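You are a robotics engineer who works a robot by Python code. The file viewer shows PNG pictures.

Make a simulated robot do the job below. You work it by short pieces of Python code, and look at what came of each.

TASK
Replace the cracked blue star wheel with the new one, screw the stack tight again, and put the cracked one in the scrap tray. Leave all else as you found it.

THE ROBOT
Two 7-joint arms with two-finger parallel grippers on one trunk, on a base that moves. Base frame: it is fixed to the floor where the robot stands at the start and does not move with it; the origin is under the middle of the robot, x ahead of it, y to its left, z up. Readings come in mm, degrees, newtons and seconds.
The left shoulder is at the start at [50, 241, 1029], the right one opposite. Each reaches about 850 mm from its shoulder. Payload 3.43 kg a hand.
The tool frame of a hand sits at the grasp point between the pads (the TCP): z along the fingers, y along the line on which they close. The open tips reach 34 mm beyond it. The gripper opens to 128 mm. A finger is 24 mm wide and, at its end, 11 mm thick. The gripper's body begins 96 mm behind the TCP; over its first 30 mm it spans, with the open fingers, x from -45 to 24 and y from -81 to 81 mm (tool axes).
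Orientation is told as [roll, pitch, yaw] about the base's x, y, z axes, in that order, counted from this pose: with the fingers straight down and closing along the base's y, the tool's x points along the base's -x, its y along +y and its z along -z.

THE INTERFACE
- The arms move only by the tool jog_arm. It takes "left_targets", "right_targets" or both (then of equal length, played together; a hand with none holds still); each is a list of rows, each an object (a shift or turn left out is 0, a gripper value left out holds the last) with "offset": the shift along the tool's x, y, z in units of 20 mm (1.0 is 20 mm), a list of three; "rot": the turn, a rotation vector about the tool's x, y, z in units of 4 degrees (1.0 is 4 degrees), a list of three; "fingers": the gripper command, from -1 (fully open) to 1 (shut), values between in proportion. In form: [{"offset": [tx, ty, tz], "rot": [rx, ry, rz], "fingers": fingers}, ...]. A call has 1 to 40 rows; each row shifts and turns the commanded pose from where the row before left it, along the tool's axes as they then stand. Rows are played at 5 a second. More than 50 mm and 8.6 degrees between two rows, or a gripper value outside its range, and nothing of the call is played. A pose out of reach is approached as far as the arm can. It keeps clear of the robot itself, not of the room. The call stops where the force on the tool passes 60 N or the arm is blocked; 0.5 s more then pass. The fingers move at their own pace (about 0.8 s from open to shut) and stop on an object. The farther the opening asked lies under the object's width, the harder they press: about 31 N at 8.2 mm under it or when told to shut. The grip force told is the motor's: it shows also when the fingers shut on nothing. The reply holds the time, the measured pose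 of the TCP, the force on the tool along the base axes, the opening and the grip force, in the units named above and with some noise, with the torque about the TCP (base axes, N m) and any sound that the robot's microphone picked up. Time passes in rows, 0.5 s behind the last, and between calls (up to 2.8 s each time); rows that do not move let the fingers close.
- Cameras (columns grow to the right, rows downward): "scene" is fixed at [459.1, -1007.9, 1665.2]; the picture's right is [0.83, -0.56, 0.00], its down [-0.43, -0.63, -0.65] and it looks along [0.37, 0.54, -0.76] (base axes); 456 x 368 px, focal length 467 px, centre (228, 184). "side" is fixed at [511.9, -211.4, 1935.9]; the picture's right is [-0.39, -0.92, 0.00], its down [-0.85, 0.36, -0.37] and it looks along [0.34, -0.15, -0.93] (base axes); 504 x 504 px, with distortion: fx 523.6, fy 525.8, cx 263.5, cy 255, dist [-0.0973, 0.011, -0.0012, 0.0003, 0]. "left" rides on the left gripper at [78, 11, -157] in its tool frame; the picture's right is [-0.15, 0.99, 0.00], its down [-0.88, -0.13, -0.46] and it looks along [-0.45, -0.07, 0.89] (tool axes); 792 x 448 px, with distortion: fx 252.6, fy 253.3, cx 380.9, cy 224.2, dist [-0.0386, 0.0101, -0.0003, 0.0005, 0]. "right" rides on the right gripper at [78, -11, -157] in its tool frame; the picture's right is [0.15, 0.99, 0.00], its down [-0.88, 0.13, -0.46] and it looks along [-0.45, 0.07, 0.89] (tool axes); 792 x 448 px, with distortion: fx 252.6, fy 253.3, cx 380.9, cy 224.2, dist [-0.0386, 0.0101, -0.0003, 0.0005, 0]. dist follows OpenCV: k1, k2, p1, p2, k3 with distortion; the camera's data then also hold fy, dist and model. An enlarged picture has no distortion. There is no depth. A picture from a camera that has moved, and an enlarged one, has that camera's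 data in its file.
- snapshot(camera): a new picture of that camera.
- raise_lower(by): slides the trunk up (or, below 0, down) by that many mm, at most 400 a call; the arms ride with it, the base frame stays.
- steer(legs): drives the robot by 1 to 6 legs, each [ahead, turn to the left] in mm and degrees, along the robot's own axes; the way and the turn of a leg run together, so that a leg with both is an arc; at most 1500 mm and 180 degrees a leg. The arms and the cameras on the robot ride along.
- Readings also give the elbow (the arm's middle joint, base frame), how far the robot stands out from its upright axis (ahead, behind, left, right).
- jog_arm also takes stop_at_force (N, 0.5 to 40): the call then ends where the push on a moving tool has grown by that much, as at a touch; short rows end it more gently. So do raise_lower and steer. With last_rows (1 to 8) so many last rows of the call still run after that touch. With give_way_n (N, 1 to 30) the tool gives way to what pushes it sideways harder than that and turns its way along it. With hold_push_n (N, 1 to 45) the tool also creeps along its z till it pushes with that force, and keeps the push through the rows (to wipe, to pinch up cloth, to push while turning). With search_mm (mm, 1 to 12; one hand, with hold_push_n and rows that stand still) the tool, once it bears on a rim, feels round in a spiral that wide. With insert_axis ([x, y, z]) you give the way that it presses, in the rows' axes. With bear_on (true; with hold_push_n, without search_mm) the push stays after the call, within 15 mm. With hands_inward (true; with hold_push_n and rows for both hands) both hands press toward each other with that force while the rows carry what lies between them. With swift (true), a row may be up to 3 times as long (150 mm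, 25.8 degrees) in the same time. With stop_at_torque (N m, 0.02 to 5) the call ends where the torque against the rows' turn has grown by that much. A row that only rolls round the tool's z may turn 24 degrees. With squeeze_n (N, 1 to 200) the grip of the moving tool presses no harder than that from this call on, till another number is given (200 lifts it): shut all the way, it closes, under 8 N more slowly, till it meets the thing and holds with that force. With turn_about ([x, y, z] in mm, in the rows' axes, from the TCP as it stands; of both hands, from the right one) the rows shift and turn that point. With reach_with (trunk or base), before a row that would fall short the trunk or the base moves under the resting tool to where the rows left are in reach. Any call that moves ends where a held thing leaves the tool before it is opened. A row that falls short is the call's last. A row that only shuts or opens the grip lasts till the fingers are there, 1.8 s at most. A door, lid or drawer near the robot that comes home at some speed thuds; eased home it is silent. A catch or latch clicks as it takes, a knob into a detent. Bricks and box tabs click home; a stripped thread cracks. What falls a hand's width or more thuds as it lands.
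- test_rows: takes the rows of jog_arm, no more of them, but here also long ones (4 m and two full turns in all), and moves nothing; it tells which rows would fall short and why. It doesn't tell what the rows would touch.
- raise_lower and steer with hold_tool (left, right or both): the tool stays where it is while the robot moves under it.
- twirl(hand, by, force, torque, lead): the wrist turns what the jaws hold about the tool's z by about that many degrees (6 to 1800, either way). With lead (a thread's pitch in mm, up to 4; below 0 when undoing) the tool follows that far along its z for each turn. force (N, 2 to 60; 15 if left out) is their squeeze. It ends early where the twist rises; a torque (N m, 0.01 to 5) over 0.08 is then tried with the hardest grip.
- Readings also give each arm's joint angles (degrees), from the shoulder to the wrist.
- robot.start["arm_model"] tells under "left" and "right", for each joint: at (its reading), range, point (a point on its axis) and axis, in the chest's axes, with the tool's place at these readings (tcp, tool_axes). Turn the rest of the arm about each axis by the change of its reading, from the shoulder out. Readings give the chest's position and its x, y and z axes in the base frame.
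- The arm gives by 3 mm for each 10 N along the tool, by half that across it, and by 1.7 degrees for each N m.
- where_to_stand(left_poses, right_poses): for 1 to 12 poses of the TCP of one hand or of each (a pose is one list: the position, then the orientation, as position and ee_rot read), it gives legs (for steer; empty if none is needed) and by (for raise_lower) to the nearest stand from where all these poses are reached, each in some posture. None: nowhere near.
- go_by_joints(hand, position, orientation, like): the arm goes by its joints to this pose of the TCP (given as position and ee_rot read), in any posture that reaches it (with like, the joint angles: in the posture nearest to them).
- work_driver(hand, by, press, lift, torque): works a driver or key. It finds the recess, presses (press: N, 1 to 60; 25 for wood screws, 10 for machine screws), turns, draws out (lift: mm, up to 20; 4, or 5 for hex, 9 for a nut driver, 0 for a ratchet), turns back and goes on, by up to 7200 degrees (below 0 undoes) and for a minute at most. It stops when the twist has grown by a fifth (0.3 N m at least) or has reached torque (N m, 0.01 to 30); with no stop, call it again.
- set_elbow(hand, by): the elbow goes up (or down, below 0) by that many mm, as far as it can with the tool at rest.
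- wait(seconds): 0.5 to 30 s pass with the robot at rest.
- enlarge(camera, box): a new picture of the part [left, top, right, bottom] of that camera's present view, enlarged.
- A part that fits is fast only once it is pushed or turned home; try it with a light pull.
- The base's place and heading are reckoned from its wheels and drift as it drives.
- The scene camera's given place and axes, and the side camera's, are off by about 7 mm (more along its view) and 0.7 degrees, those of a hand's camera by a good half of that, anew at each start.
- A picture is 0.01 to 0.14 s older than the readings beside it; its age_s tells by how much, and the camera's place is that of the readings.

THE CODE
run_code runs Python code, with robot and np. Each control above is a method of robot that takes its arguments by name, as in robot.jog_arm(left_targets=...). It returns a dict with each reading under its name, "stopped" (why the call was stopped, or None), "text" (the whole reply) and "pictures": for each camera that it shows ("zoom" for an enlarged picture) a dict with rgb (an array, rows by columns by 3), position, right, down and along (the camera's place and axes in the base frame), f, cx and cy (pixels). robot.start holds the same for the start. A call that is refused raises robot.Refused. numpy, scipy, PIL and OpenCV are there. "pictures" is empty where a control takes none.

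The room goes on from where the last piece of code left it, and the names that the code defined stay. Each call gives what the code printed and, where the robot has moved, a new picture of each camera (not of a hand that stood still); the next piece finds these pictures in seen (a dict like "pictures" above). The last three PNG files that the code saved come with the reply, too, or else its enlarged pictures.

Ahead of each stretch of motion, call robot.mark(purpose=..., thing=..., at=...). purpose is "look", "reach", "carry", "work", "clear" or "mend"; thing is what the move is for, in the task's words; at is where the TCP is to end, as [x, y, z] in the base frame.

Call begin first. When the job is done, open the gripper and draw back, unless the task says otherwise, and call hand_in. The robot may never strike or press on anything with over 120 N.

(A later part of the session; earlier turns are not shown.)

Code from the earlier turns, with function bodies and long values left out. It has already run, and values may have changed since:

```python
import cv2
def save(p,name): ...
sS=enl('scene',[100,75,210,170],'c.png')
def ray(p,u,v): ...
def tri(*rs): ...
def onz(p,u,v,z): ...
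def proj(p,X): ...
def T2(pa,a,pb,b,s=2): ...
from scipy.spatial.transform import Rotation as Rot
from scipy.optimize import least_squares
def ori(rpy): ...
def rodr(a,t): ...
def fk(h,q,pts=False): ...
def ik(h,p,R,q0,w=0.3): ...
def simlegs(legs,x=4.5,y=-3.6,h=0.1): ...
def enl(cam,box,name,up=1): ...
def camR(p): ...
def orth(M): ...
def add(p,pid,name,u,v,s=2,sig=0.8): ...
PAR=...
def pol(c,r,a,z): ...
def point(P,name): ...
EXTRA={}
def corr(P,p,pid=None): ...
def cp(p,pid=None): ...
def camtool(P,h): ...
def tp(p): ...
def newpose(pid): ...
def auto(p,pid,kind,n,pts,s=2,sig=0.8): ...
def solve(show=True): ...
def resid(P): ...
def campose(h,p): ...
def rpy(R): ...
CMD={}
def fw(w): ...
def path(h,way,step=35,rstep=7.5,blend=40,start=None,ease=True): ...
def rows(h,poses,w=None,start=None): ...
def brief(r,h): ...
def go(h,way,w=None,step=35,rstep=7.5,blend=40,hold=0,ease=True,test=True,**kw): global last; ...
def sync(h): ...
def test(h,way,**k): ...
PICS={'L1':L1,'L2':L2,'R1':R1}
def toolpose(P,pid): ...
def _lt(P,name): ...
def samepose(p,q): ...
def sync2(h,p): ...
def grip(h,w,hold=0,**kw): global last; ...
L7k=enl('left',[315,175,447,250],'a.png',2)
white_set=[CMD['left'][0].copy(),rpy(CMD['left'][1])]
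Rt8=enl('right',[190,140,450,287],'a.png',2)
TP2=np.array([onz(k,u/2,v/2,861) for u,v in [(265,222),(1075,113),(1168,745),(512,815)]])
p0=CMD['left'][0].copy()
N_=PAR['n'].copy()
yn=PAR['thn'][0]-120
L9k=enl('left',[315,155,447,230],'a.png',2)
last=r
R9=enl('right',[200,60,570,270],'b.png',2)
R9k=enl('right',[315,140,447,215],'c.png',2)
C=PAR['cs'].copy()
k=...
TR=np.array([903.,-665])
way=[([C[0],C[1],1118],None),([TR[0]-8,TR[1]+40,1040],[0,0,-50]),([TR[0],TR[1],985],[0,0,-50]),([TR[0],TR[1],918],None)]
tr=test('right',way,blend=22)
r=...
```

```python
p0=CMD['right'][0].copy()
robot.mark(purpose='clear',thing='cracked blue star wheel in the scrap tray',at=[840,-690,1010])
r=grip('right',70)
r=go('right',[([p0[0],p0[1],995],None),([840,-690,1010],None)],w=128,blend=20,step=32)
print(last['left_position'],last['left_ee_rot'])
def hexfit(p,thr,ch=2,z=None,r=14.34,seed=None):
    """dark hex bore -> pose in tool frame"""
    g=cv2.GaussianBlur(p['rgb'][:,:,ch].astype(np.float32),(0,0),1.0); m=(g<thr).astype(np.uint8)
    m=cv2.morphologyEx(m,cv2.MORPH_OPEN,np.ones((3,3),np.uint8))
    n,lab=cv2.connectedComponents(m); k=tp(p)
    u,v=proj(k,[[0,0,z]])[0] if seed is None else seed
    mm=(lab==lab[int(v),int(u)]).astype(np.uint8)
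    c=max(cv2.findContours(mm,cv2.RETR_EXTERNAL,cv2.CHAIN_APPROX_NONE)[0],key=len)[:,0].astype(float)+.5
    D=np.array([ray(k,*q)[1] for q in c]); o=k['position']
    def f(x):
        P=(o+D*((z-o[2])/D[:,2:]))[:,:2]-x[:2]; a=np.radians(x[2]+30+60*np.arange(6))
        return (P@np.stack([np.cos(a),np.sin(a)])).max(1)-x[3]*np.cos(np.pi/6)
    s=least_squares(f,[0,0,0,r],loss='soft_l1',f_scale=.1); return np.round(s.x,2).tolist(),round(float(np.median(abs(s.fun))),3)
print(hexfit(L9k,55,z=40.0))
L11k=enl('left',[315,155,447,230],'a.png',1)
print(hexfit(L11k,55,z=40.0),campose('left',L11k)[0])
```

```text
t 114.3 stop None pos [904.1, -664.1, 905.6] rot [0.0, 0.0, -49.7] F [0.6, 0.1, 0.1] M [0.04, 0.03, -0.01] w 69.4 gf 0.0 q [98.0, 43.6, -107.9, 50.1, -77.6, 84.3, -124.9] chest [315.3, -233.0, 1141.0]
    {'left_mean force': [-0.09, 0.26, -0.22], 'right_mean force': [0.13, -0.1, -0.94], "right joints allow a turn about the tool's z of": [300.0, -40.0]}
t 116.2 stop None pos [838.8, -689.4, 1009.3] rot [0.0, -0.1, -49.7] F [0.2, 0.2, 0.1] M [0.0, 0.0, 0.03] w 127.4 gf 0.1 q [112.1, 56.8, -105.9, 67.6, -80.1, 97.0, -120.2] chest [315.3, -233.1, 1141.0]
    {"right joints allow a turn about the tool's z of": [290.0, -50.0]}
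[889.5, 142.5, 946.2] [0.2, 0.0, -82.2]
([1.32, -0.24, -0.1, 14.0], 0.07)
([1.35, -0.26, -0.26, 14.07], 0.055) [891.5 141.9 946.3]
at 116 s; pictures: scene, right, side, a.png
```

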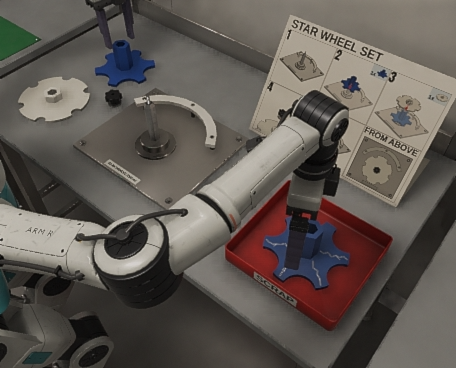

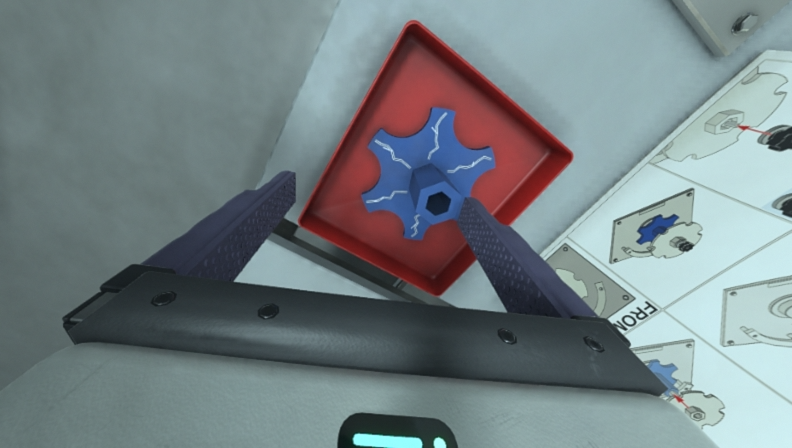

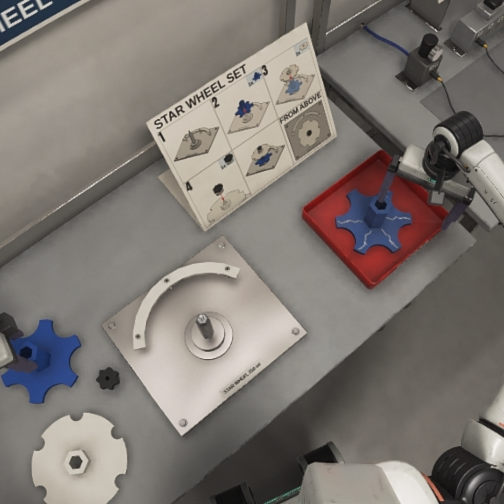

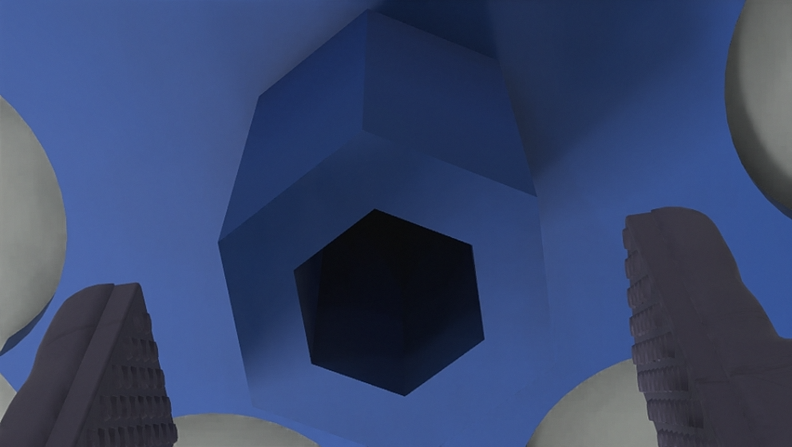

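```python
N_=PAR['n'].copy(); yn=PAR['thn'][0]-120
robot.mark(purpose='reach',thing='new blue star wheel',at=[N_[0],N_[1],902])
r=go('left',[([N_[0],N_[1]+.1,902],[0,0,yn])],step=22)
r=grip('left',0,hold=2)
L12k=enl('left',[315,195,447,270],'a.png',1)
print(hexfit(L12k,50,z=-4.7))
way=[([N_[0],N_[1],1000],None),([850,-15,1103],[0,0,-93]),([C[0],C[1],1103],[0,0,-103.9]),([C[0],C[1],1080],[0,0,-103.9])]
tr=test('left',way,blend=20)
if 'every row' in tr['text'] and 40<r['left_grip_width']<46:
    robot.mark(purpose='carry',thing='new blue star wheel onto the shaft',at=[C[0],C[1],942])
    r=go('left',way,blend=20,step=30)
    L13=enl('left',[180,0,640,260],'b.png',2)
    S13=enl('scene',[90,45,200,135],'c.png',2)
    L13k=enl('left',[315,195,447,270],None); print(hexfit(L13k,50,z=-4.7),campose('left',L13)[0])
```

```text
t 117.3 stop None pos [889.7, 144.2, 901.1] rot [0.2, 0.0, -82.2] F [-0.4, 0.0, 0.2] M [-0.02, -0.01, 0.01] w 63.5 gf 0.0 q [90.9, 44.8, -92.2, 62.3, -88.8, 88.7, 115.0] chest [315.2, -233.0, 1141.0]
    {"left joints allow a turn about the tool's z of": [280.0, -50.0]}
t 118.5 stop None pos [889.7, 144.0, 901.1] rot [0.2, 0.0, -82.2] F [-0.9, -0.5, -0.3] M [-0.03, 0.02, 0.06] w 43.7 gf 30.9 q [90.9, 44.8, -92.2, 62.4, -88.8, 88.7, 115.0] chest [315.2, -233.0, 1141.0]
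    {'left_mean force': [0.0, 0.16, 0.09], 'right_mean force': [-0.22, -0.23, -0.05], "left joints allow a turn about the tool's z of": [280.0, -50.0]}
([2.27, -0.42, -0.33, 12.76], 0.576)
every row is in reach
t 122.9 stop None pos [797.1, -210.2, 1079.3] rot [0.1, 0.1, -103.9] F [0.4, 0.1, -1.2] M [-0.02, 0.01, -0.04] w 43.7 gf 30.8 q [112.2, 10.2, -90.4, 72.5, -70.1, 99.8, 139.6] chest [315.4, -233.1, 1140.7]
    {"left joints allow a turn about the tool's z of": [310.0, -60.0]}
([0.66, 0.2, -0.2, 13.98], 0.067) [ 798.5 -211.9 1078.5]
at 123 s; pictures: scene, left, side, a.png, b.png, c.png
```

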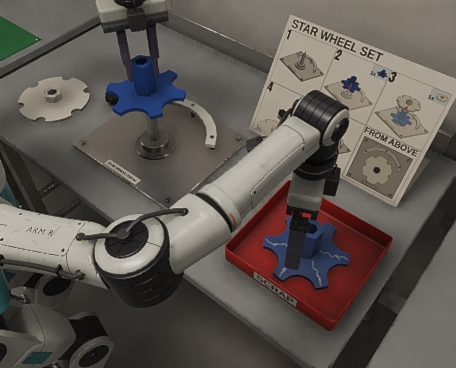

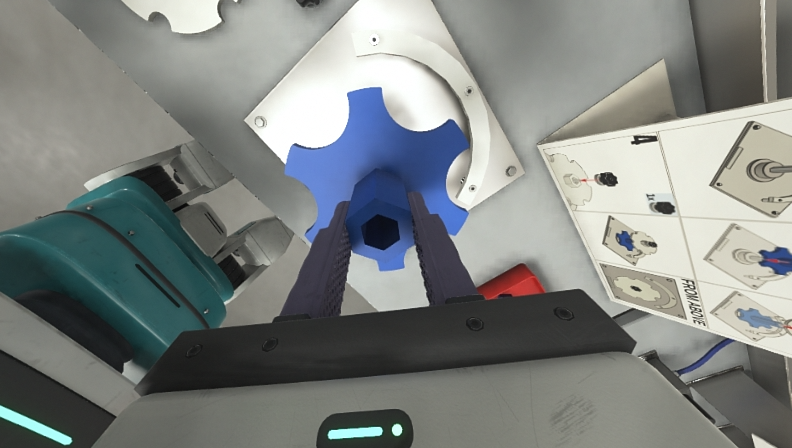

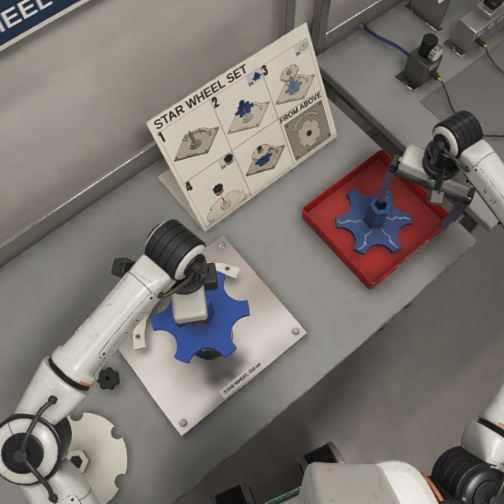

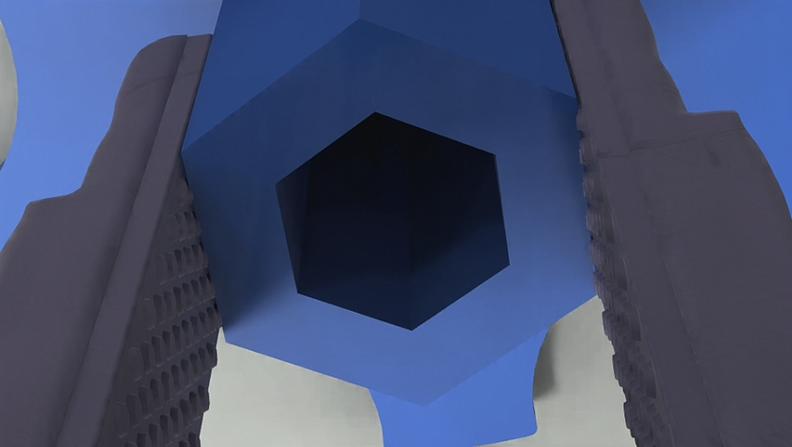

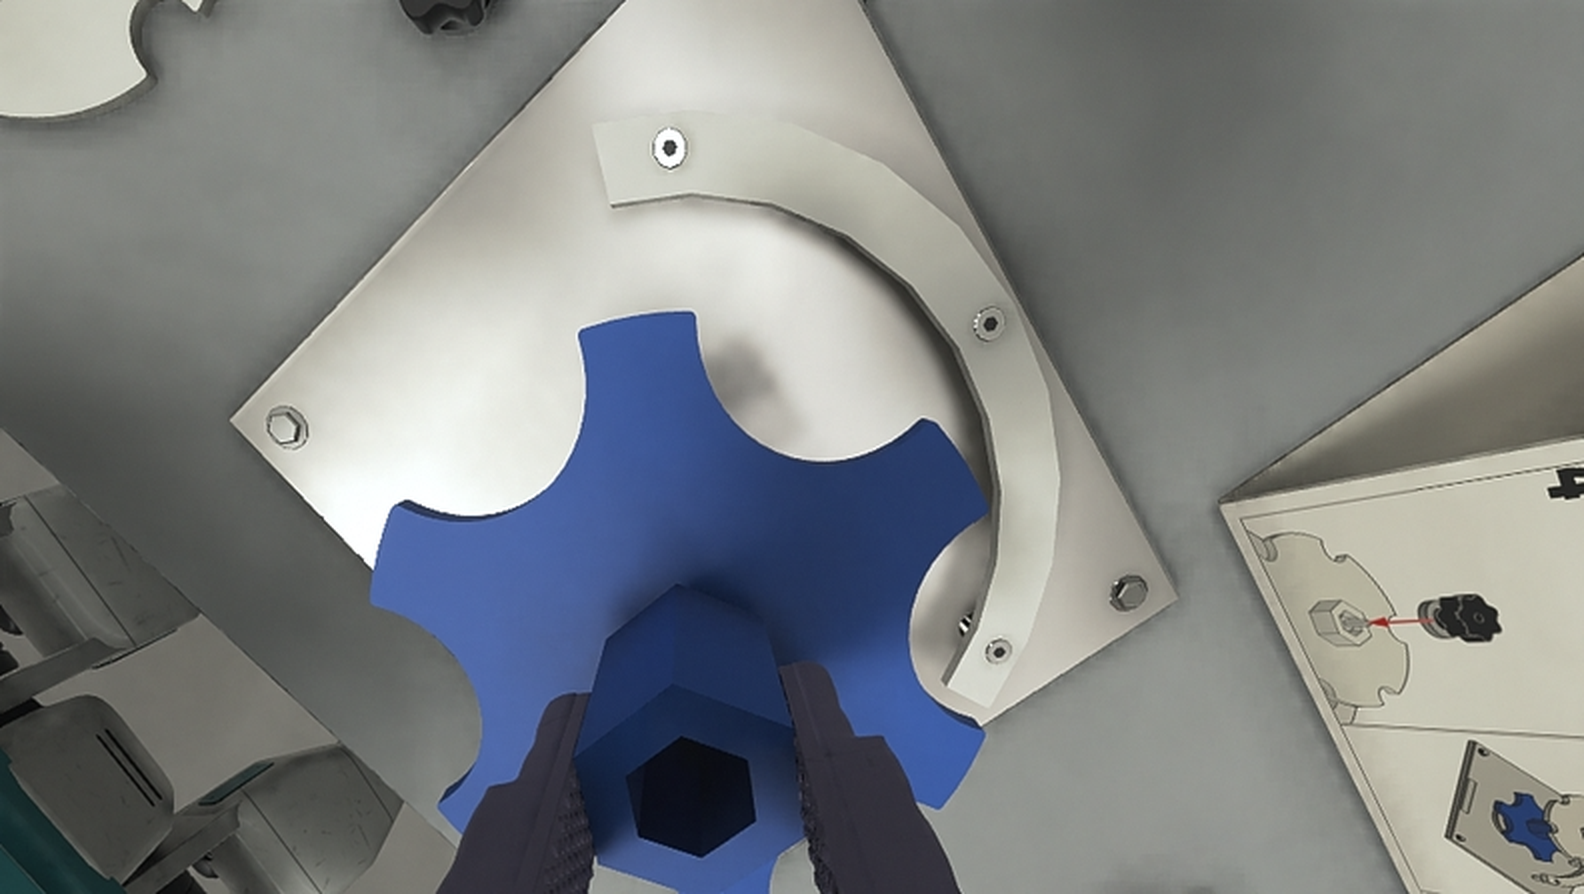

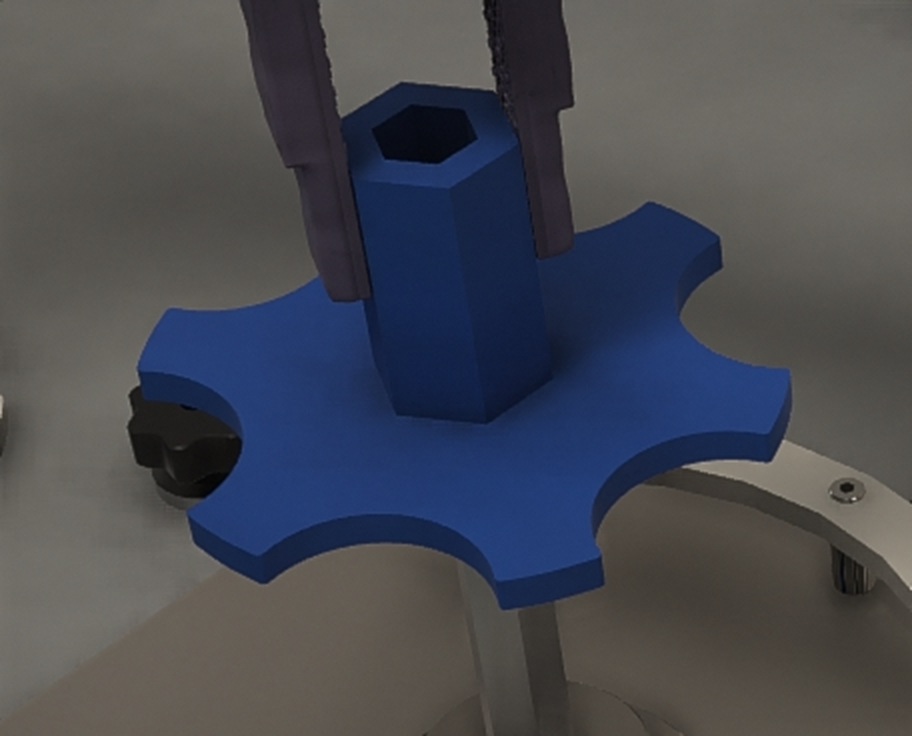

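```python
newpose('L13');PICS['L13']=L13
for nme,uv in dict(g2=(669,148),g1=(990,324),g0=(999,652)).items(): add(L13,'L13',('free',nme),*uv)
add(L13,'L13',('bolt','NL'),283,427);add(L13,'L13',('bolt','FR'),1131,594)
PAR['hw']=np.array([799.,-210.5,1084,0,0,16])
def _hw(P,n,r,dz):
    h=P['hw']; return h[:3]+Rot.from_euler('xyz',[h[3],h[4],0],degrees=True).apply(pol((0,0),r,h[5]+60*n[1],dz))
EXTRA['hi']=lambda P,n:_hw(P,n,P['rn'][1],0);EXTRA['ho']=lambda P,n:_hw(P,n,P['rn'][0],0);EXTRA['hb']=lambda P,n:_hw(P,n,P['rn'][0],P['znd'][0]-P['zn'][0])
auto(L13,'L13','hi',6,[(682,736),(749,760),(756,821),(701,857),(638,837),(625,777)])
auto(L13,'L13','hb',6,[(678,583),(608,639),(768,617)])
auto(S13,None,'hi',6,[(372,131),(409,104),(461,108),(477,137),(440,164),(387,160)])
auto(S13,None,'ho',6,[(401,82),(358,181),(451,187),(518,142)])
auto(S13,None,'hb',6,[(397,415),(487,422),(553,375)])
solve(False)
for k_ in ('cs','sh','hw','th'): print(k_,np.round(PAR[k_],2).tolist())
t,RT=toolpose(PAR,'L13'); print('tool',t,np.round(rpy(RT),2).tolist())
print('bore bottom',np.round(_hw(PAR,('x',0),0,-87),2).tolist())
```

```text
rms 0.6808079382040683
 bad right R1 ('bolt', 'NL') [-0.2  2.7]
 bad scene None ('w', 8) [-0.8 -2.7]
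 bad left L6 ('w', 11) [ 0.  -2.6]
 bad left L13 ('hb', 0) [-2.7 -0.4]
 bad scene None ('ho', 3) [-2.5 -0.8]
cs [799.35, -210.73]
sh [9.32, 970.53, 16.19]
hw [797.73, -210.8, 1083.06, 0.05, -0.24, 16.4]
th [16.04]
tool [ 797.6 -210.9 1078.9] [0.05, 0.12, -104.0]
bore bottom [798.1, -210.73, 996.06]
at 123 s; pictures: none, as the robot has not moved
```

```python
CMD['left']=[t.copy(),RT.copy()]; C=PAR['cs'].copy()
tx,ty=t[0]+1.5,t[1]+0.05
robot.mark(purpose='carry',thing='new blue star wheel onto the shaft',at=[tx,ty,942])
r=go('left',[([tx,ty,1062],[0,0.15,-104.15]),([tx,ty,935],None)],step=5,blend=3,ease=False,stop_at_force=12)
L14k=enl('left',[315,205,447,280],'a.png',2)
S14=enl('scene',[110,85,205,170],'b.png',2)
```

```text
t 129.0 stop None pos [798.1, -209.4, 942.6] rot [0.2, 0.0, -103.9] F [-0.3, 2.2, 7.7] M [-0.15, 0.09, -0.08] w 43.7 gf 31.2 q [100.2, 12.8, -97.5, 81.5, -79.4, 86.4, 143.3] chest [314.1, -232.3, 1140.9]
    {"left joints allow a turn about the tool's z of": [310.0, -30.0]}
at 129 s; pictures: scene, left, side, a.png, b.png
```

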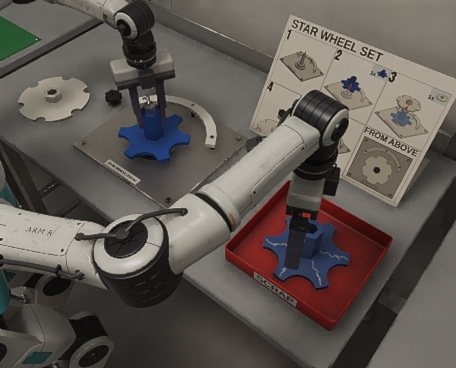

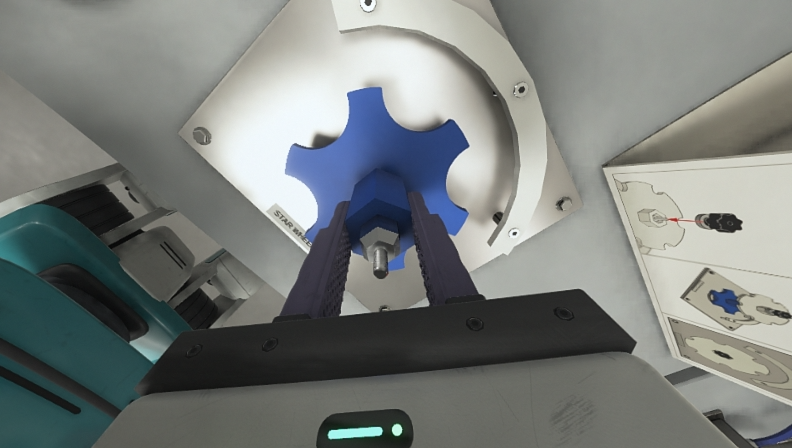

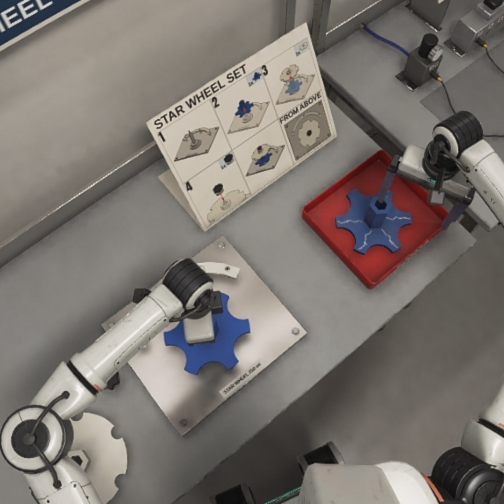

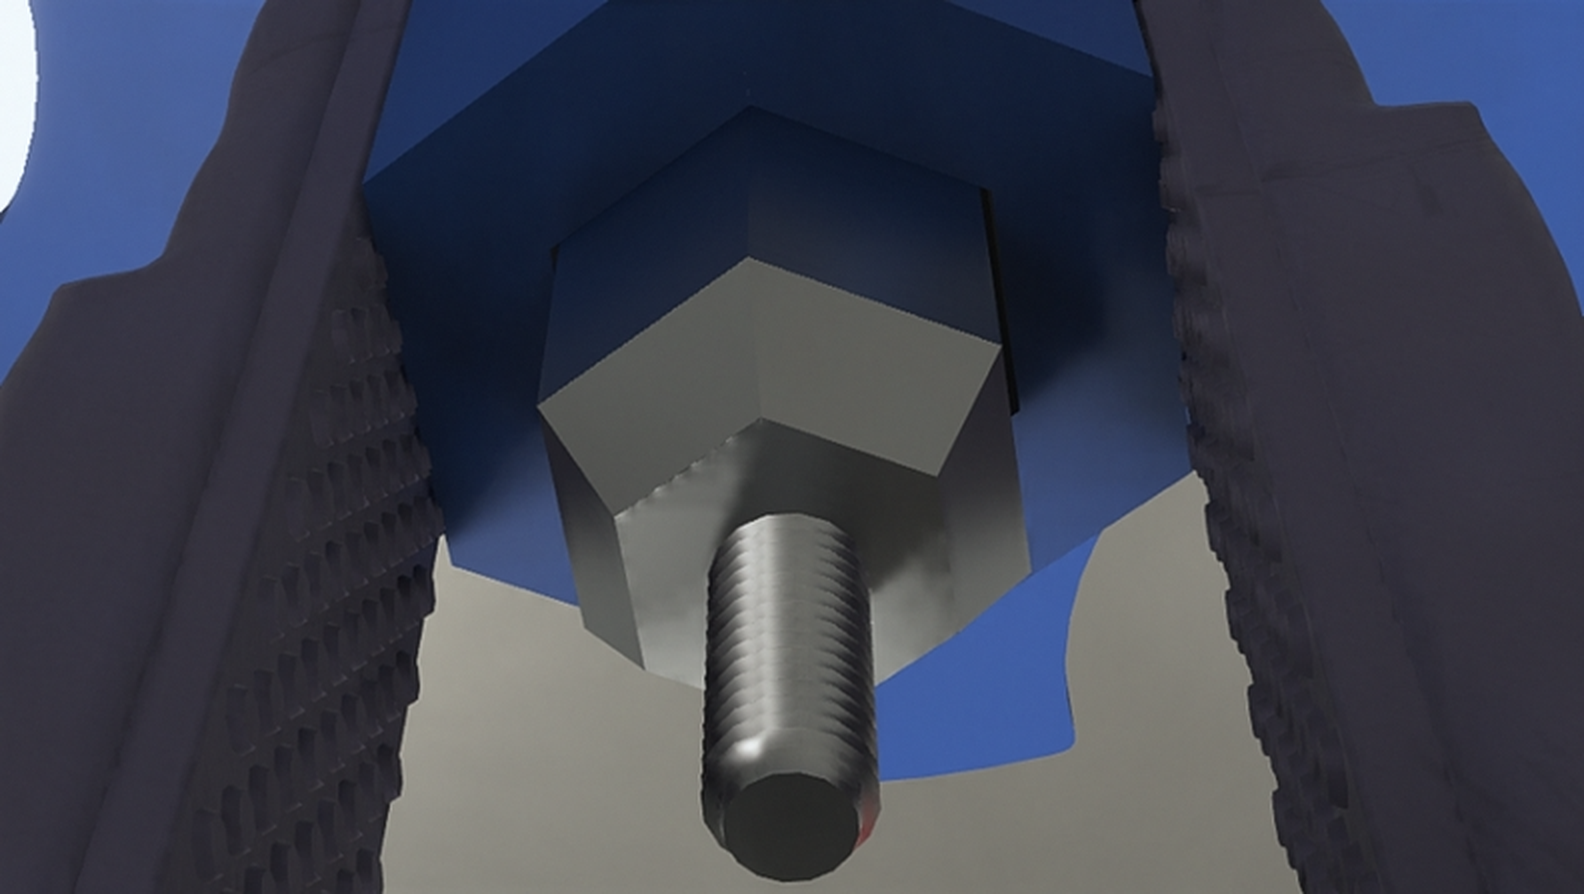

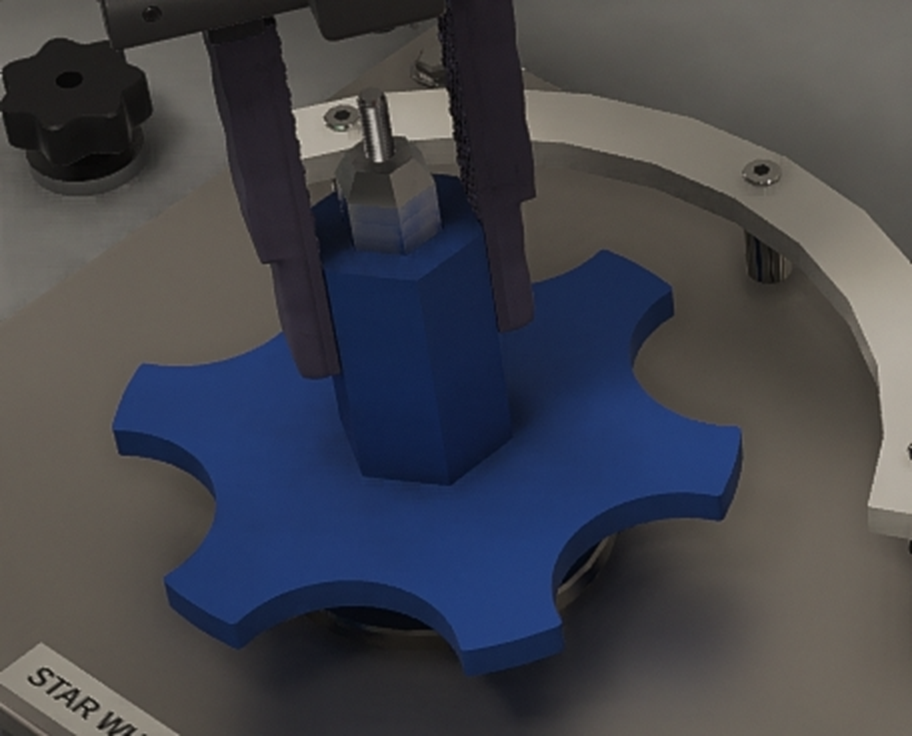

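```python
print('old tooth corner',onz(cp(sS),277/2,636/2,869),'new',onz(cp(S14),236/2,624/2,869))
print('old tooth corner',onz(cp(sS),729/2,461/2,869),'new',onz(cp(S14),739/2,427/2,869))
robot.mark(purpose='clear',thing='new blue star wheel',at=[799,-210,942])
r=grip('left',64)
L15=enl('left',[315,205,447,280],None); print(CMD['left'][0],campose('left',L15)[0])
sync2('left',L15); p0=CMD['left'][0].copy(); W=white_set[0]
robot.mark(purpose='reach',thing='white wheel hub',at=W.tolist())
r=go('left',[([p0[0],p0[1],1056],[0,0,-104]),([W[0]+15,W[1]-40,1000],None),([W[0],W[1],940],None),([W[0],W[1],878],None)],blend=20,step=35)
L16k=enl('left',[315,165,447,240],'a.png',2)
print(campose('left',L16k)[0])
```

```text
old tooth corner [ 718.8 -246.8  869. ] new [ 719.3 -247.   869. ]
old tooth corner [ 873.  -260.6  869. ] new [ 873.3 -259.9  869. ]
t 130.6 stop None pos [798.3, -209.5, 942.8] rot [0.2, 0.1, -103.9] F [1.5, -0.2, 0.2] M [-0.03, 0.02, -0.04] w 64.0 gf 0.0 q [100.3, 12.8, -97.5, 81.5, -79.3, 86.5, 143.4] chest [313.9, -233.1, 1139.2]
    {'left_mean force': [0.05, -0.1, -0.56], 'right_mean force': [0.04, 0.38, 0.06], "left joints allow a turn about the tool's z of": [310.0, -30.0]}
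[ 799.1 -210.9  935. ] [ 800.2 -210.5  942.2]
t 134.7 stop None pos [660.1, 127.3, 871.9] rot [-0.2, -0.1, -104.1] F [0.1, 0.0, 1.2] M [0.0, 0.03, 0.0] w 64.0 gf 0.1 q [92.0, 81.7, -98.8, 123.8, -93.4, 84.3, 117.8] chest [313.9, -233.2, 1139.2]
    {"left joints allow a turn about the tool's z of": [290.0, -50.0]}
[661.5 126.2 872.2]
at 135 s; pictures: scene, left, side, a.png
```

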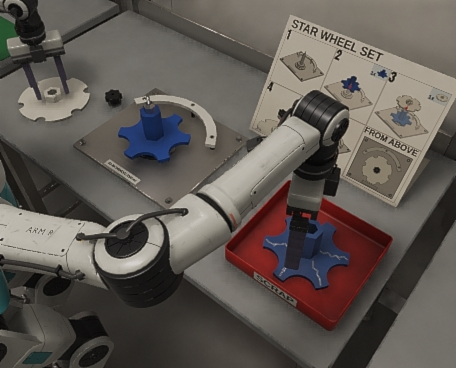

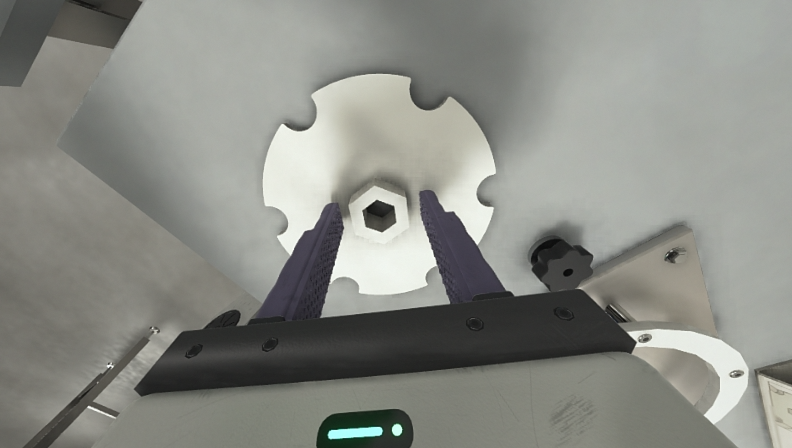

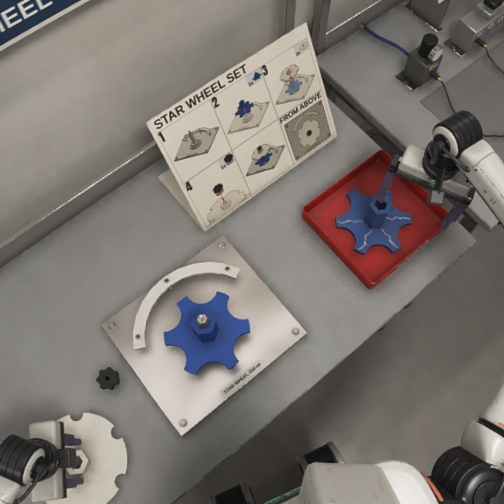

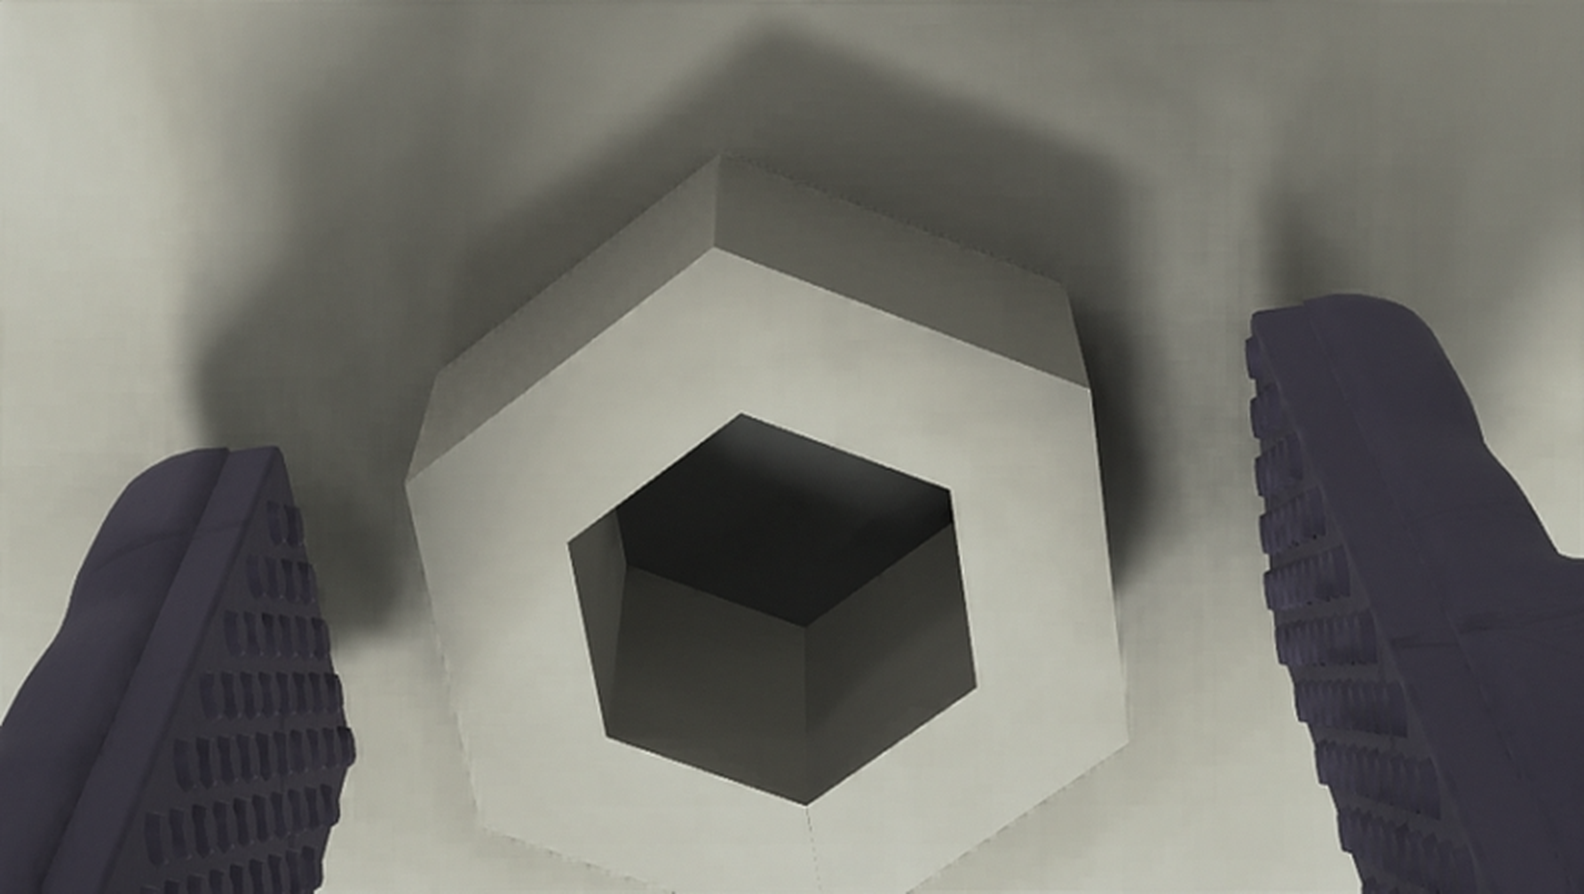

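```python
def fithub(p,inner,outer=None,z0=20):
    k=tp(p)
    def f(x):
        o=[(proj(k,[pol(x[:2],PAR['rn'][1],x[3]+60*i,x[2]) for i in range(6)])*2-.5-np.array(inner)).ravel()]
        if outer: o+=[(proj(k,[pol(x[:2],PAR['rn'][0],x[3]+60*i,x[2])])*2-.5-np.array(uv)).ravel() for i,uv in outer.items()]
        return np.concatenate(o)
    s=least_squares(f,[0,0,z0,0]); print(np.round(s.x,2).tolist(),np.abs(s.fun).max()); return s.x
x7=fithub(L7k,[(754,325),(969,405),(995,608),(819,730),(613,659),(573,459)],{0:(727,154),1:(1113,300),5:(405,396)})
x=fithub(L16k,[(741,413),(950,490),(977,686),(806,805),(607,736),(568,543)],{0:(714,246),1:(1090,389),2:(1128,742),4:(480,829),5:(405,482)})
sync2('left',L16k); p0,Rr_=CMD['left']; tgt=p0+Rr_@(x[:3]-x7[:3]); print(tgt)
if abs(tgt[2]-864.9)<2:
    r=go('left',[([tgt[0],tgt[1],865.0],[0,0,rpy(Rr_)[2]-x[3]])],step=8,ease=False)
    r=grip('left',0,hold=2)
    if 40<r['left_grip_width']<46:
        robot.mark(purpose='carry',thing='white wheel back onto the shaft',at=[C[0],C[1],991.5])
        r=go('left',[([tgt[0],tgt[1],960],None),([720,-20,1066],None),([C[0],C[1],1066],[0,0,-103.9]),([C[0],C[1],1043],None)],blend=20,step=30)
        L17=enl('left',[150,0,660,288],'a.png',2)
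        L17k=enl('left',[315,175,447,250],'b.png',2)
        S17=enl('scene',[90,45,200,135],'c.png',2); print(campose('left',L17)[0])
```

```text
[-0.12, 0.02, 16.76, -0.02] 1.676292619807839
[-0.57, -0.89, 23.56, -0.13] 2.3341682126676915
[659.8 126.5 865.3]
t 135.2 stop None pos [661.0, 128.1, 865.3] rot [-0.2, -0.2, -104.1] F [0.5, 0.1, 0.2] M [0.01, -0.01, 0.04] w 64.0 gf 0.0 q [91.1, 81.7, -99.2, 123.7, -94.2, 83.2, 117.8] chest [313.9, -233.1, 1139.2]
    {"left joints allow a turn about the tool's z of": [290.0, -50.0]}
t 136.3 stop None pos [661.0, 128.1, 865.2] rot [-0.2, -0.2, -104.1] F [-0.1, 0.5, -0.6] M [0.01, -0.05, 0.03] w 43.5 gf 31.2 q [91.0, 81.8, -99.2, 123.7, -94.2, 83.2, 117.8] chest [313.9, -233.1, 1139.2]
    {'left_mean force': [0.0, -0.06, -0.02], 'right_mean force': [-0.18, 0.09, 0.12], "left joints allow a turn about the tool's z of": [290.0, -50.0]}
t 140.5 stop None pos [800.5, -210.2, 1043.8] rot [-0.2, -0.2, -104.1] F [0.0, -0.8, -2.4] M [0.03, 0.02, 0.04] w 43.5 gf 31.3 q [108.9, 11.2, -91.9, 75.3, -72.2, 96.4, 140.4] chest [314.1, -233.1, 1139.6]
    {"left joints allow a turn about the tool's z of": [310.0, -30.0]}
[ 800.  -211.7 1043.6]
at 141 s; pictures: scene, left, side, a.png, b.png, c.png
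```

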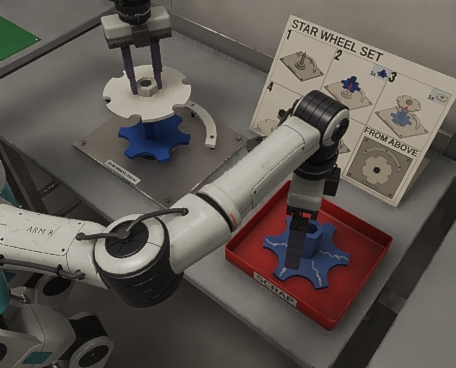

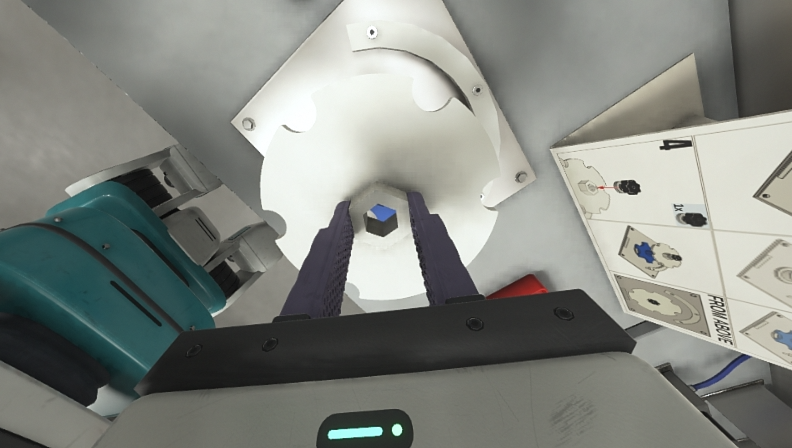

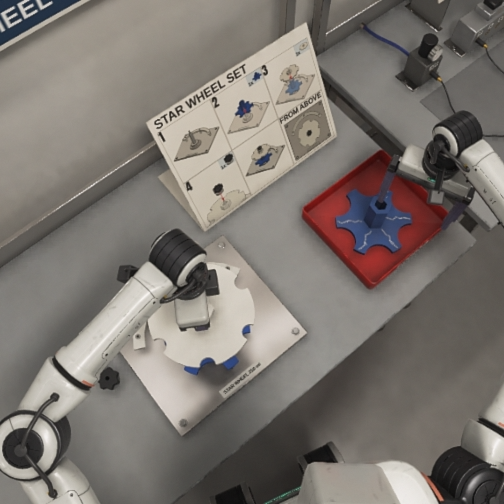

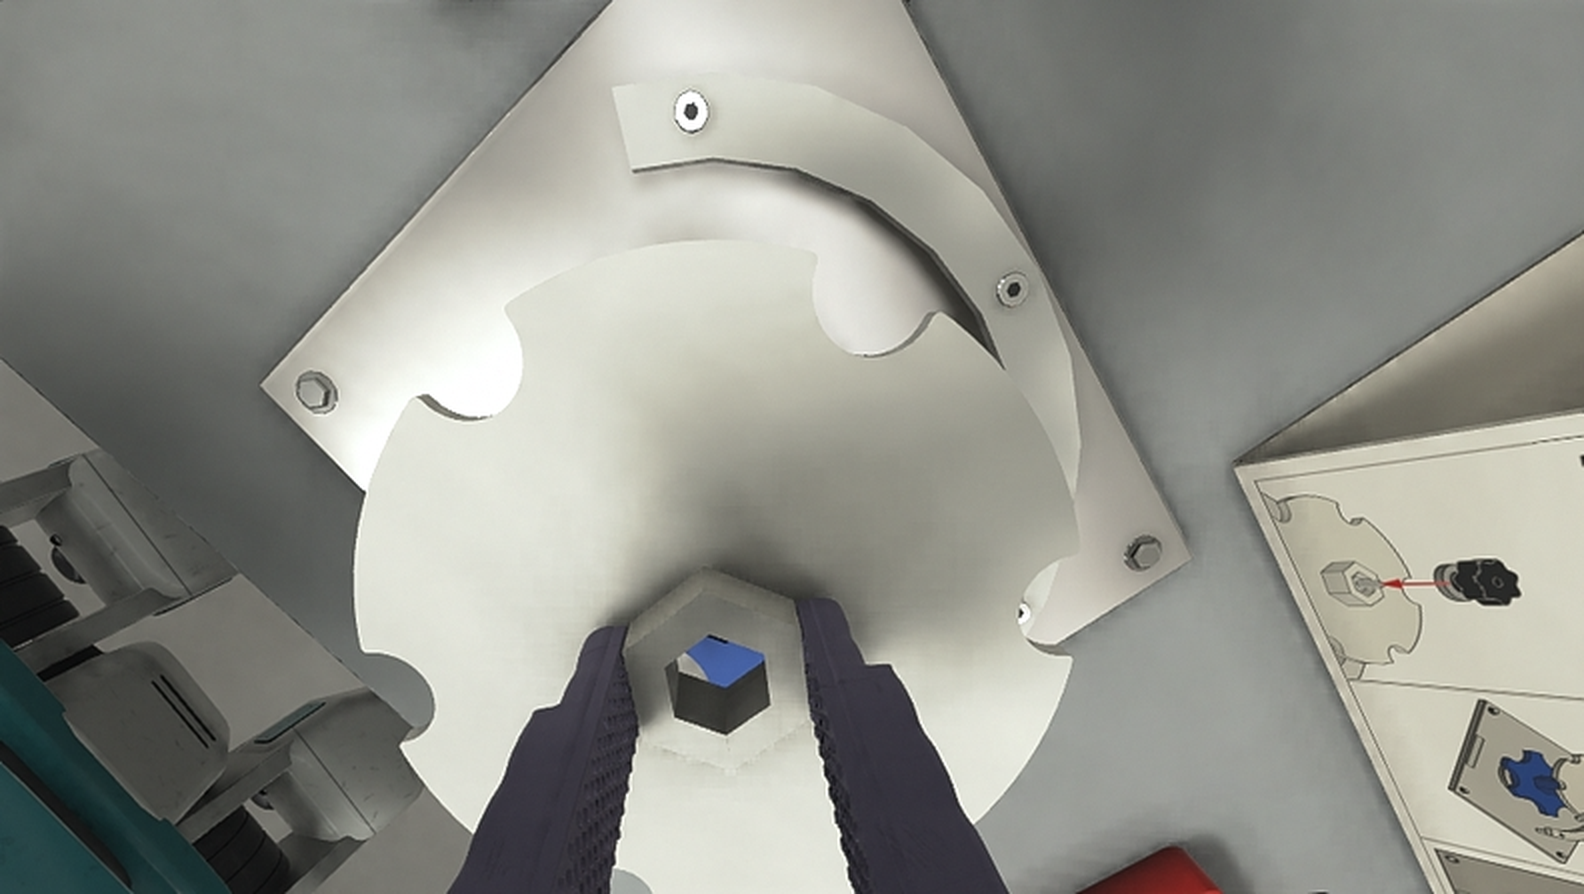

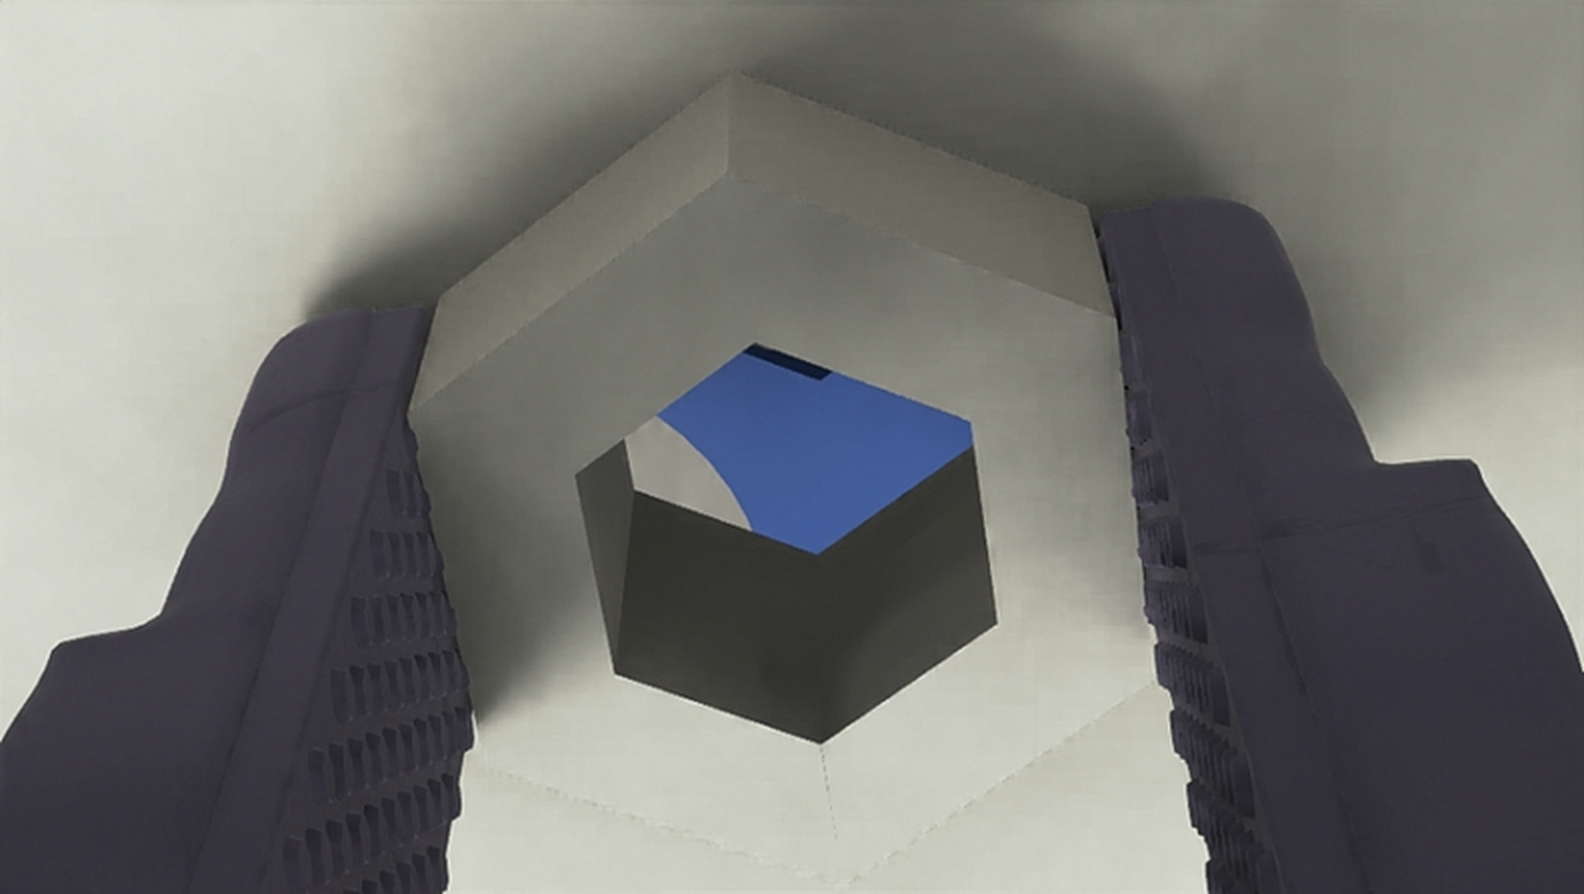

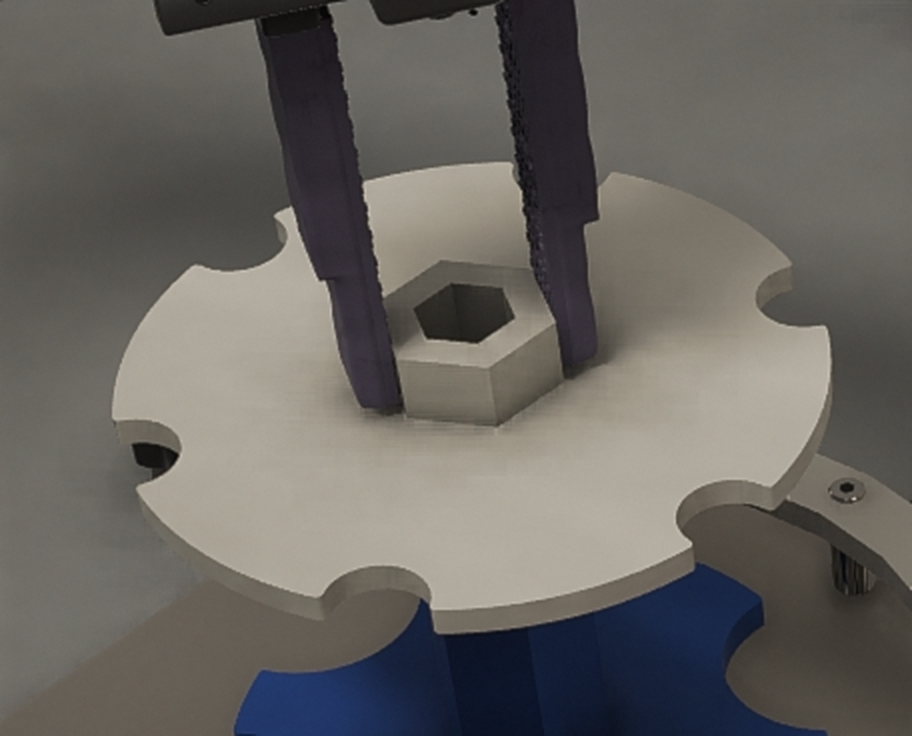

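```python
newpose('L17');PICS['L17']=L17
for nme,uv in dict(g2=(691,111),g1=(1014,289)).items(): add(L17,'L17',('free',nme),*uv)
add(L17,'L17',('bolt','NL'),313,392);add(L17,'L17',('bolt','FR'),1146,554)
solve(False); C=PAR['cs'].copy()
t,RT=toolpose(PAR,'L17'); print('tool',t,np.round(rpy(RT),2).tolist(),C)
x=fithub(L17k,[(755,343),(971,422),(997,623),(821,744),(615,674),(575,475)],{0:(729,173),1:(1116,317),5:(408,413)})
hub=t+RT@x[:3]; print('hub',hub,'scene says',np.mean([onz(cp(S17),u/2,v/2,hub[2]) for u,v in [(414,310),(452,283),(502,287),(514,317),(476,343),(425,339)]],0))
d=C-hub[:2]; print(d)
if np.linalg.norm(d)<4:
    CMD['left']=[t.copy(),RT.copy()]; tx,ty=t[:2]+d
    r=go('left',[([tx,ty,1028],[0,0,-103.9+x[3]]),([tx,ty,987.5],None)],step=5,blend=3,ease=False,stop_at_force=10,hold=2)
    L18k=enl('left',[315,175,447,250],'b.png',2)
    S18=enl('scene',[100,75,210,170],'c.png',2)
```

```text
rms 0.676823052576862
 bad right R1 ('bolt', 'NL') [-0.2  2.7]
 bad scene None ('w', 8) [-0.8 -2.7]
 bad left L6 ('w', 11) [-0.  -2.6]
 bad left L13 ('hb', 0) [-2.7 -0.4]
 bad scene None ('ho', 3) [-2.5 -0.8]
tool [ 799.7 -211.3 1043.8] [-0.15, -0.16, -104.03] [ 799.4 -210.8]
[-1.2, -0.01, 16.64, -0.04] 1.4923978724588096
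hub [ 799.4 -212.5 1027.2] scene says [ 799.2 -213.3 1027.2]
[0.  1.7]
t 143.3 stop None pos [799.0, -208.3, 990.7] rot [-0.1, 0.0, -104.0] F [1.3, 0.3, 5.8] M [-0.08, 0.14, -0.01] w 43.5 gf 31.2 q [104.4, 12.6, -94.7, 79.4, -75.8, 91.2, 142.0] chest [313.6, -233.1, 1139.7]
    {'left_mean force': [0.0, 0.38, 5.73], 'right_mean force': [0.4, -0.15, 0.45], "left joints allow a turn about the tool's z of": [310.0, -30.0]}
at 143 s; pictures: scene, left, side, b.png, c.png
```

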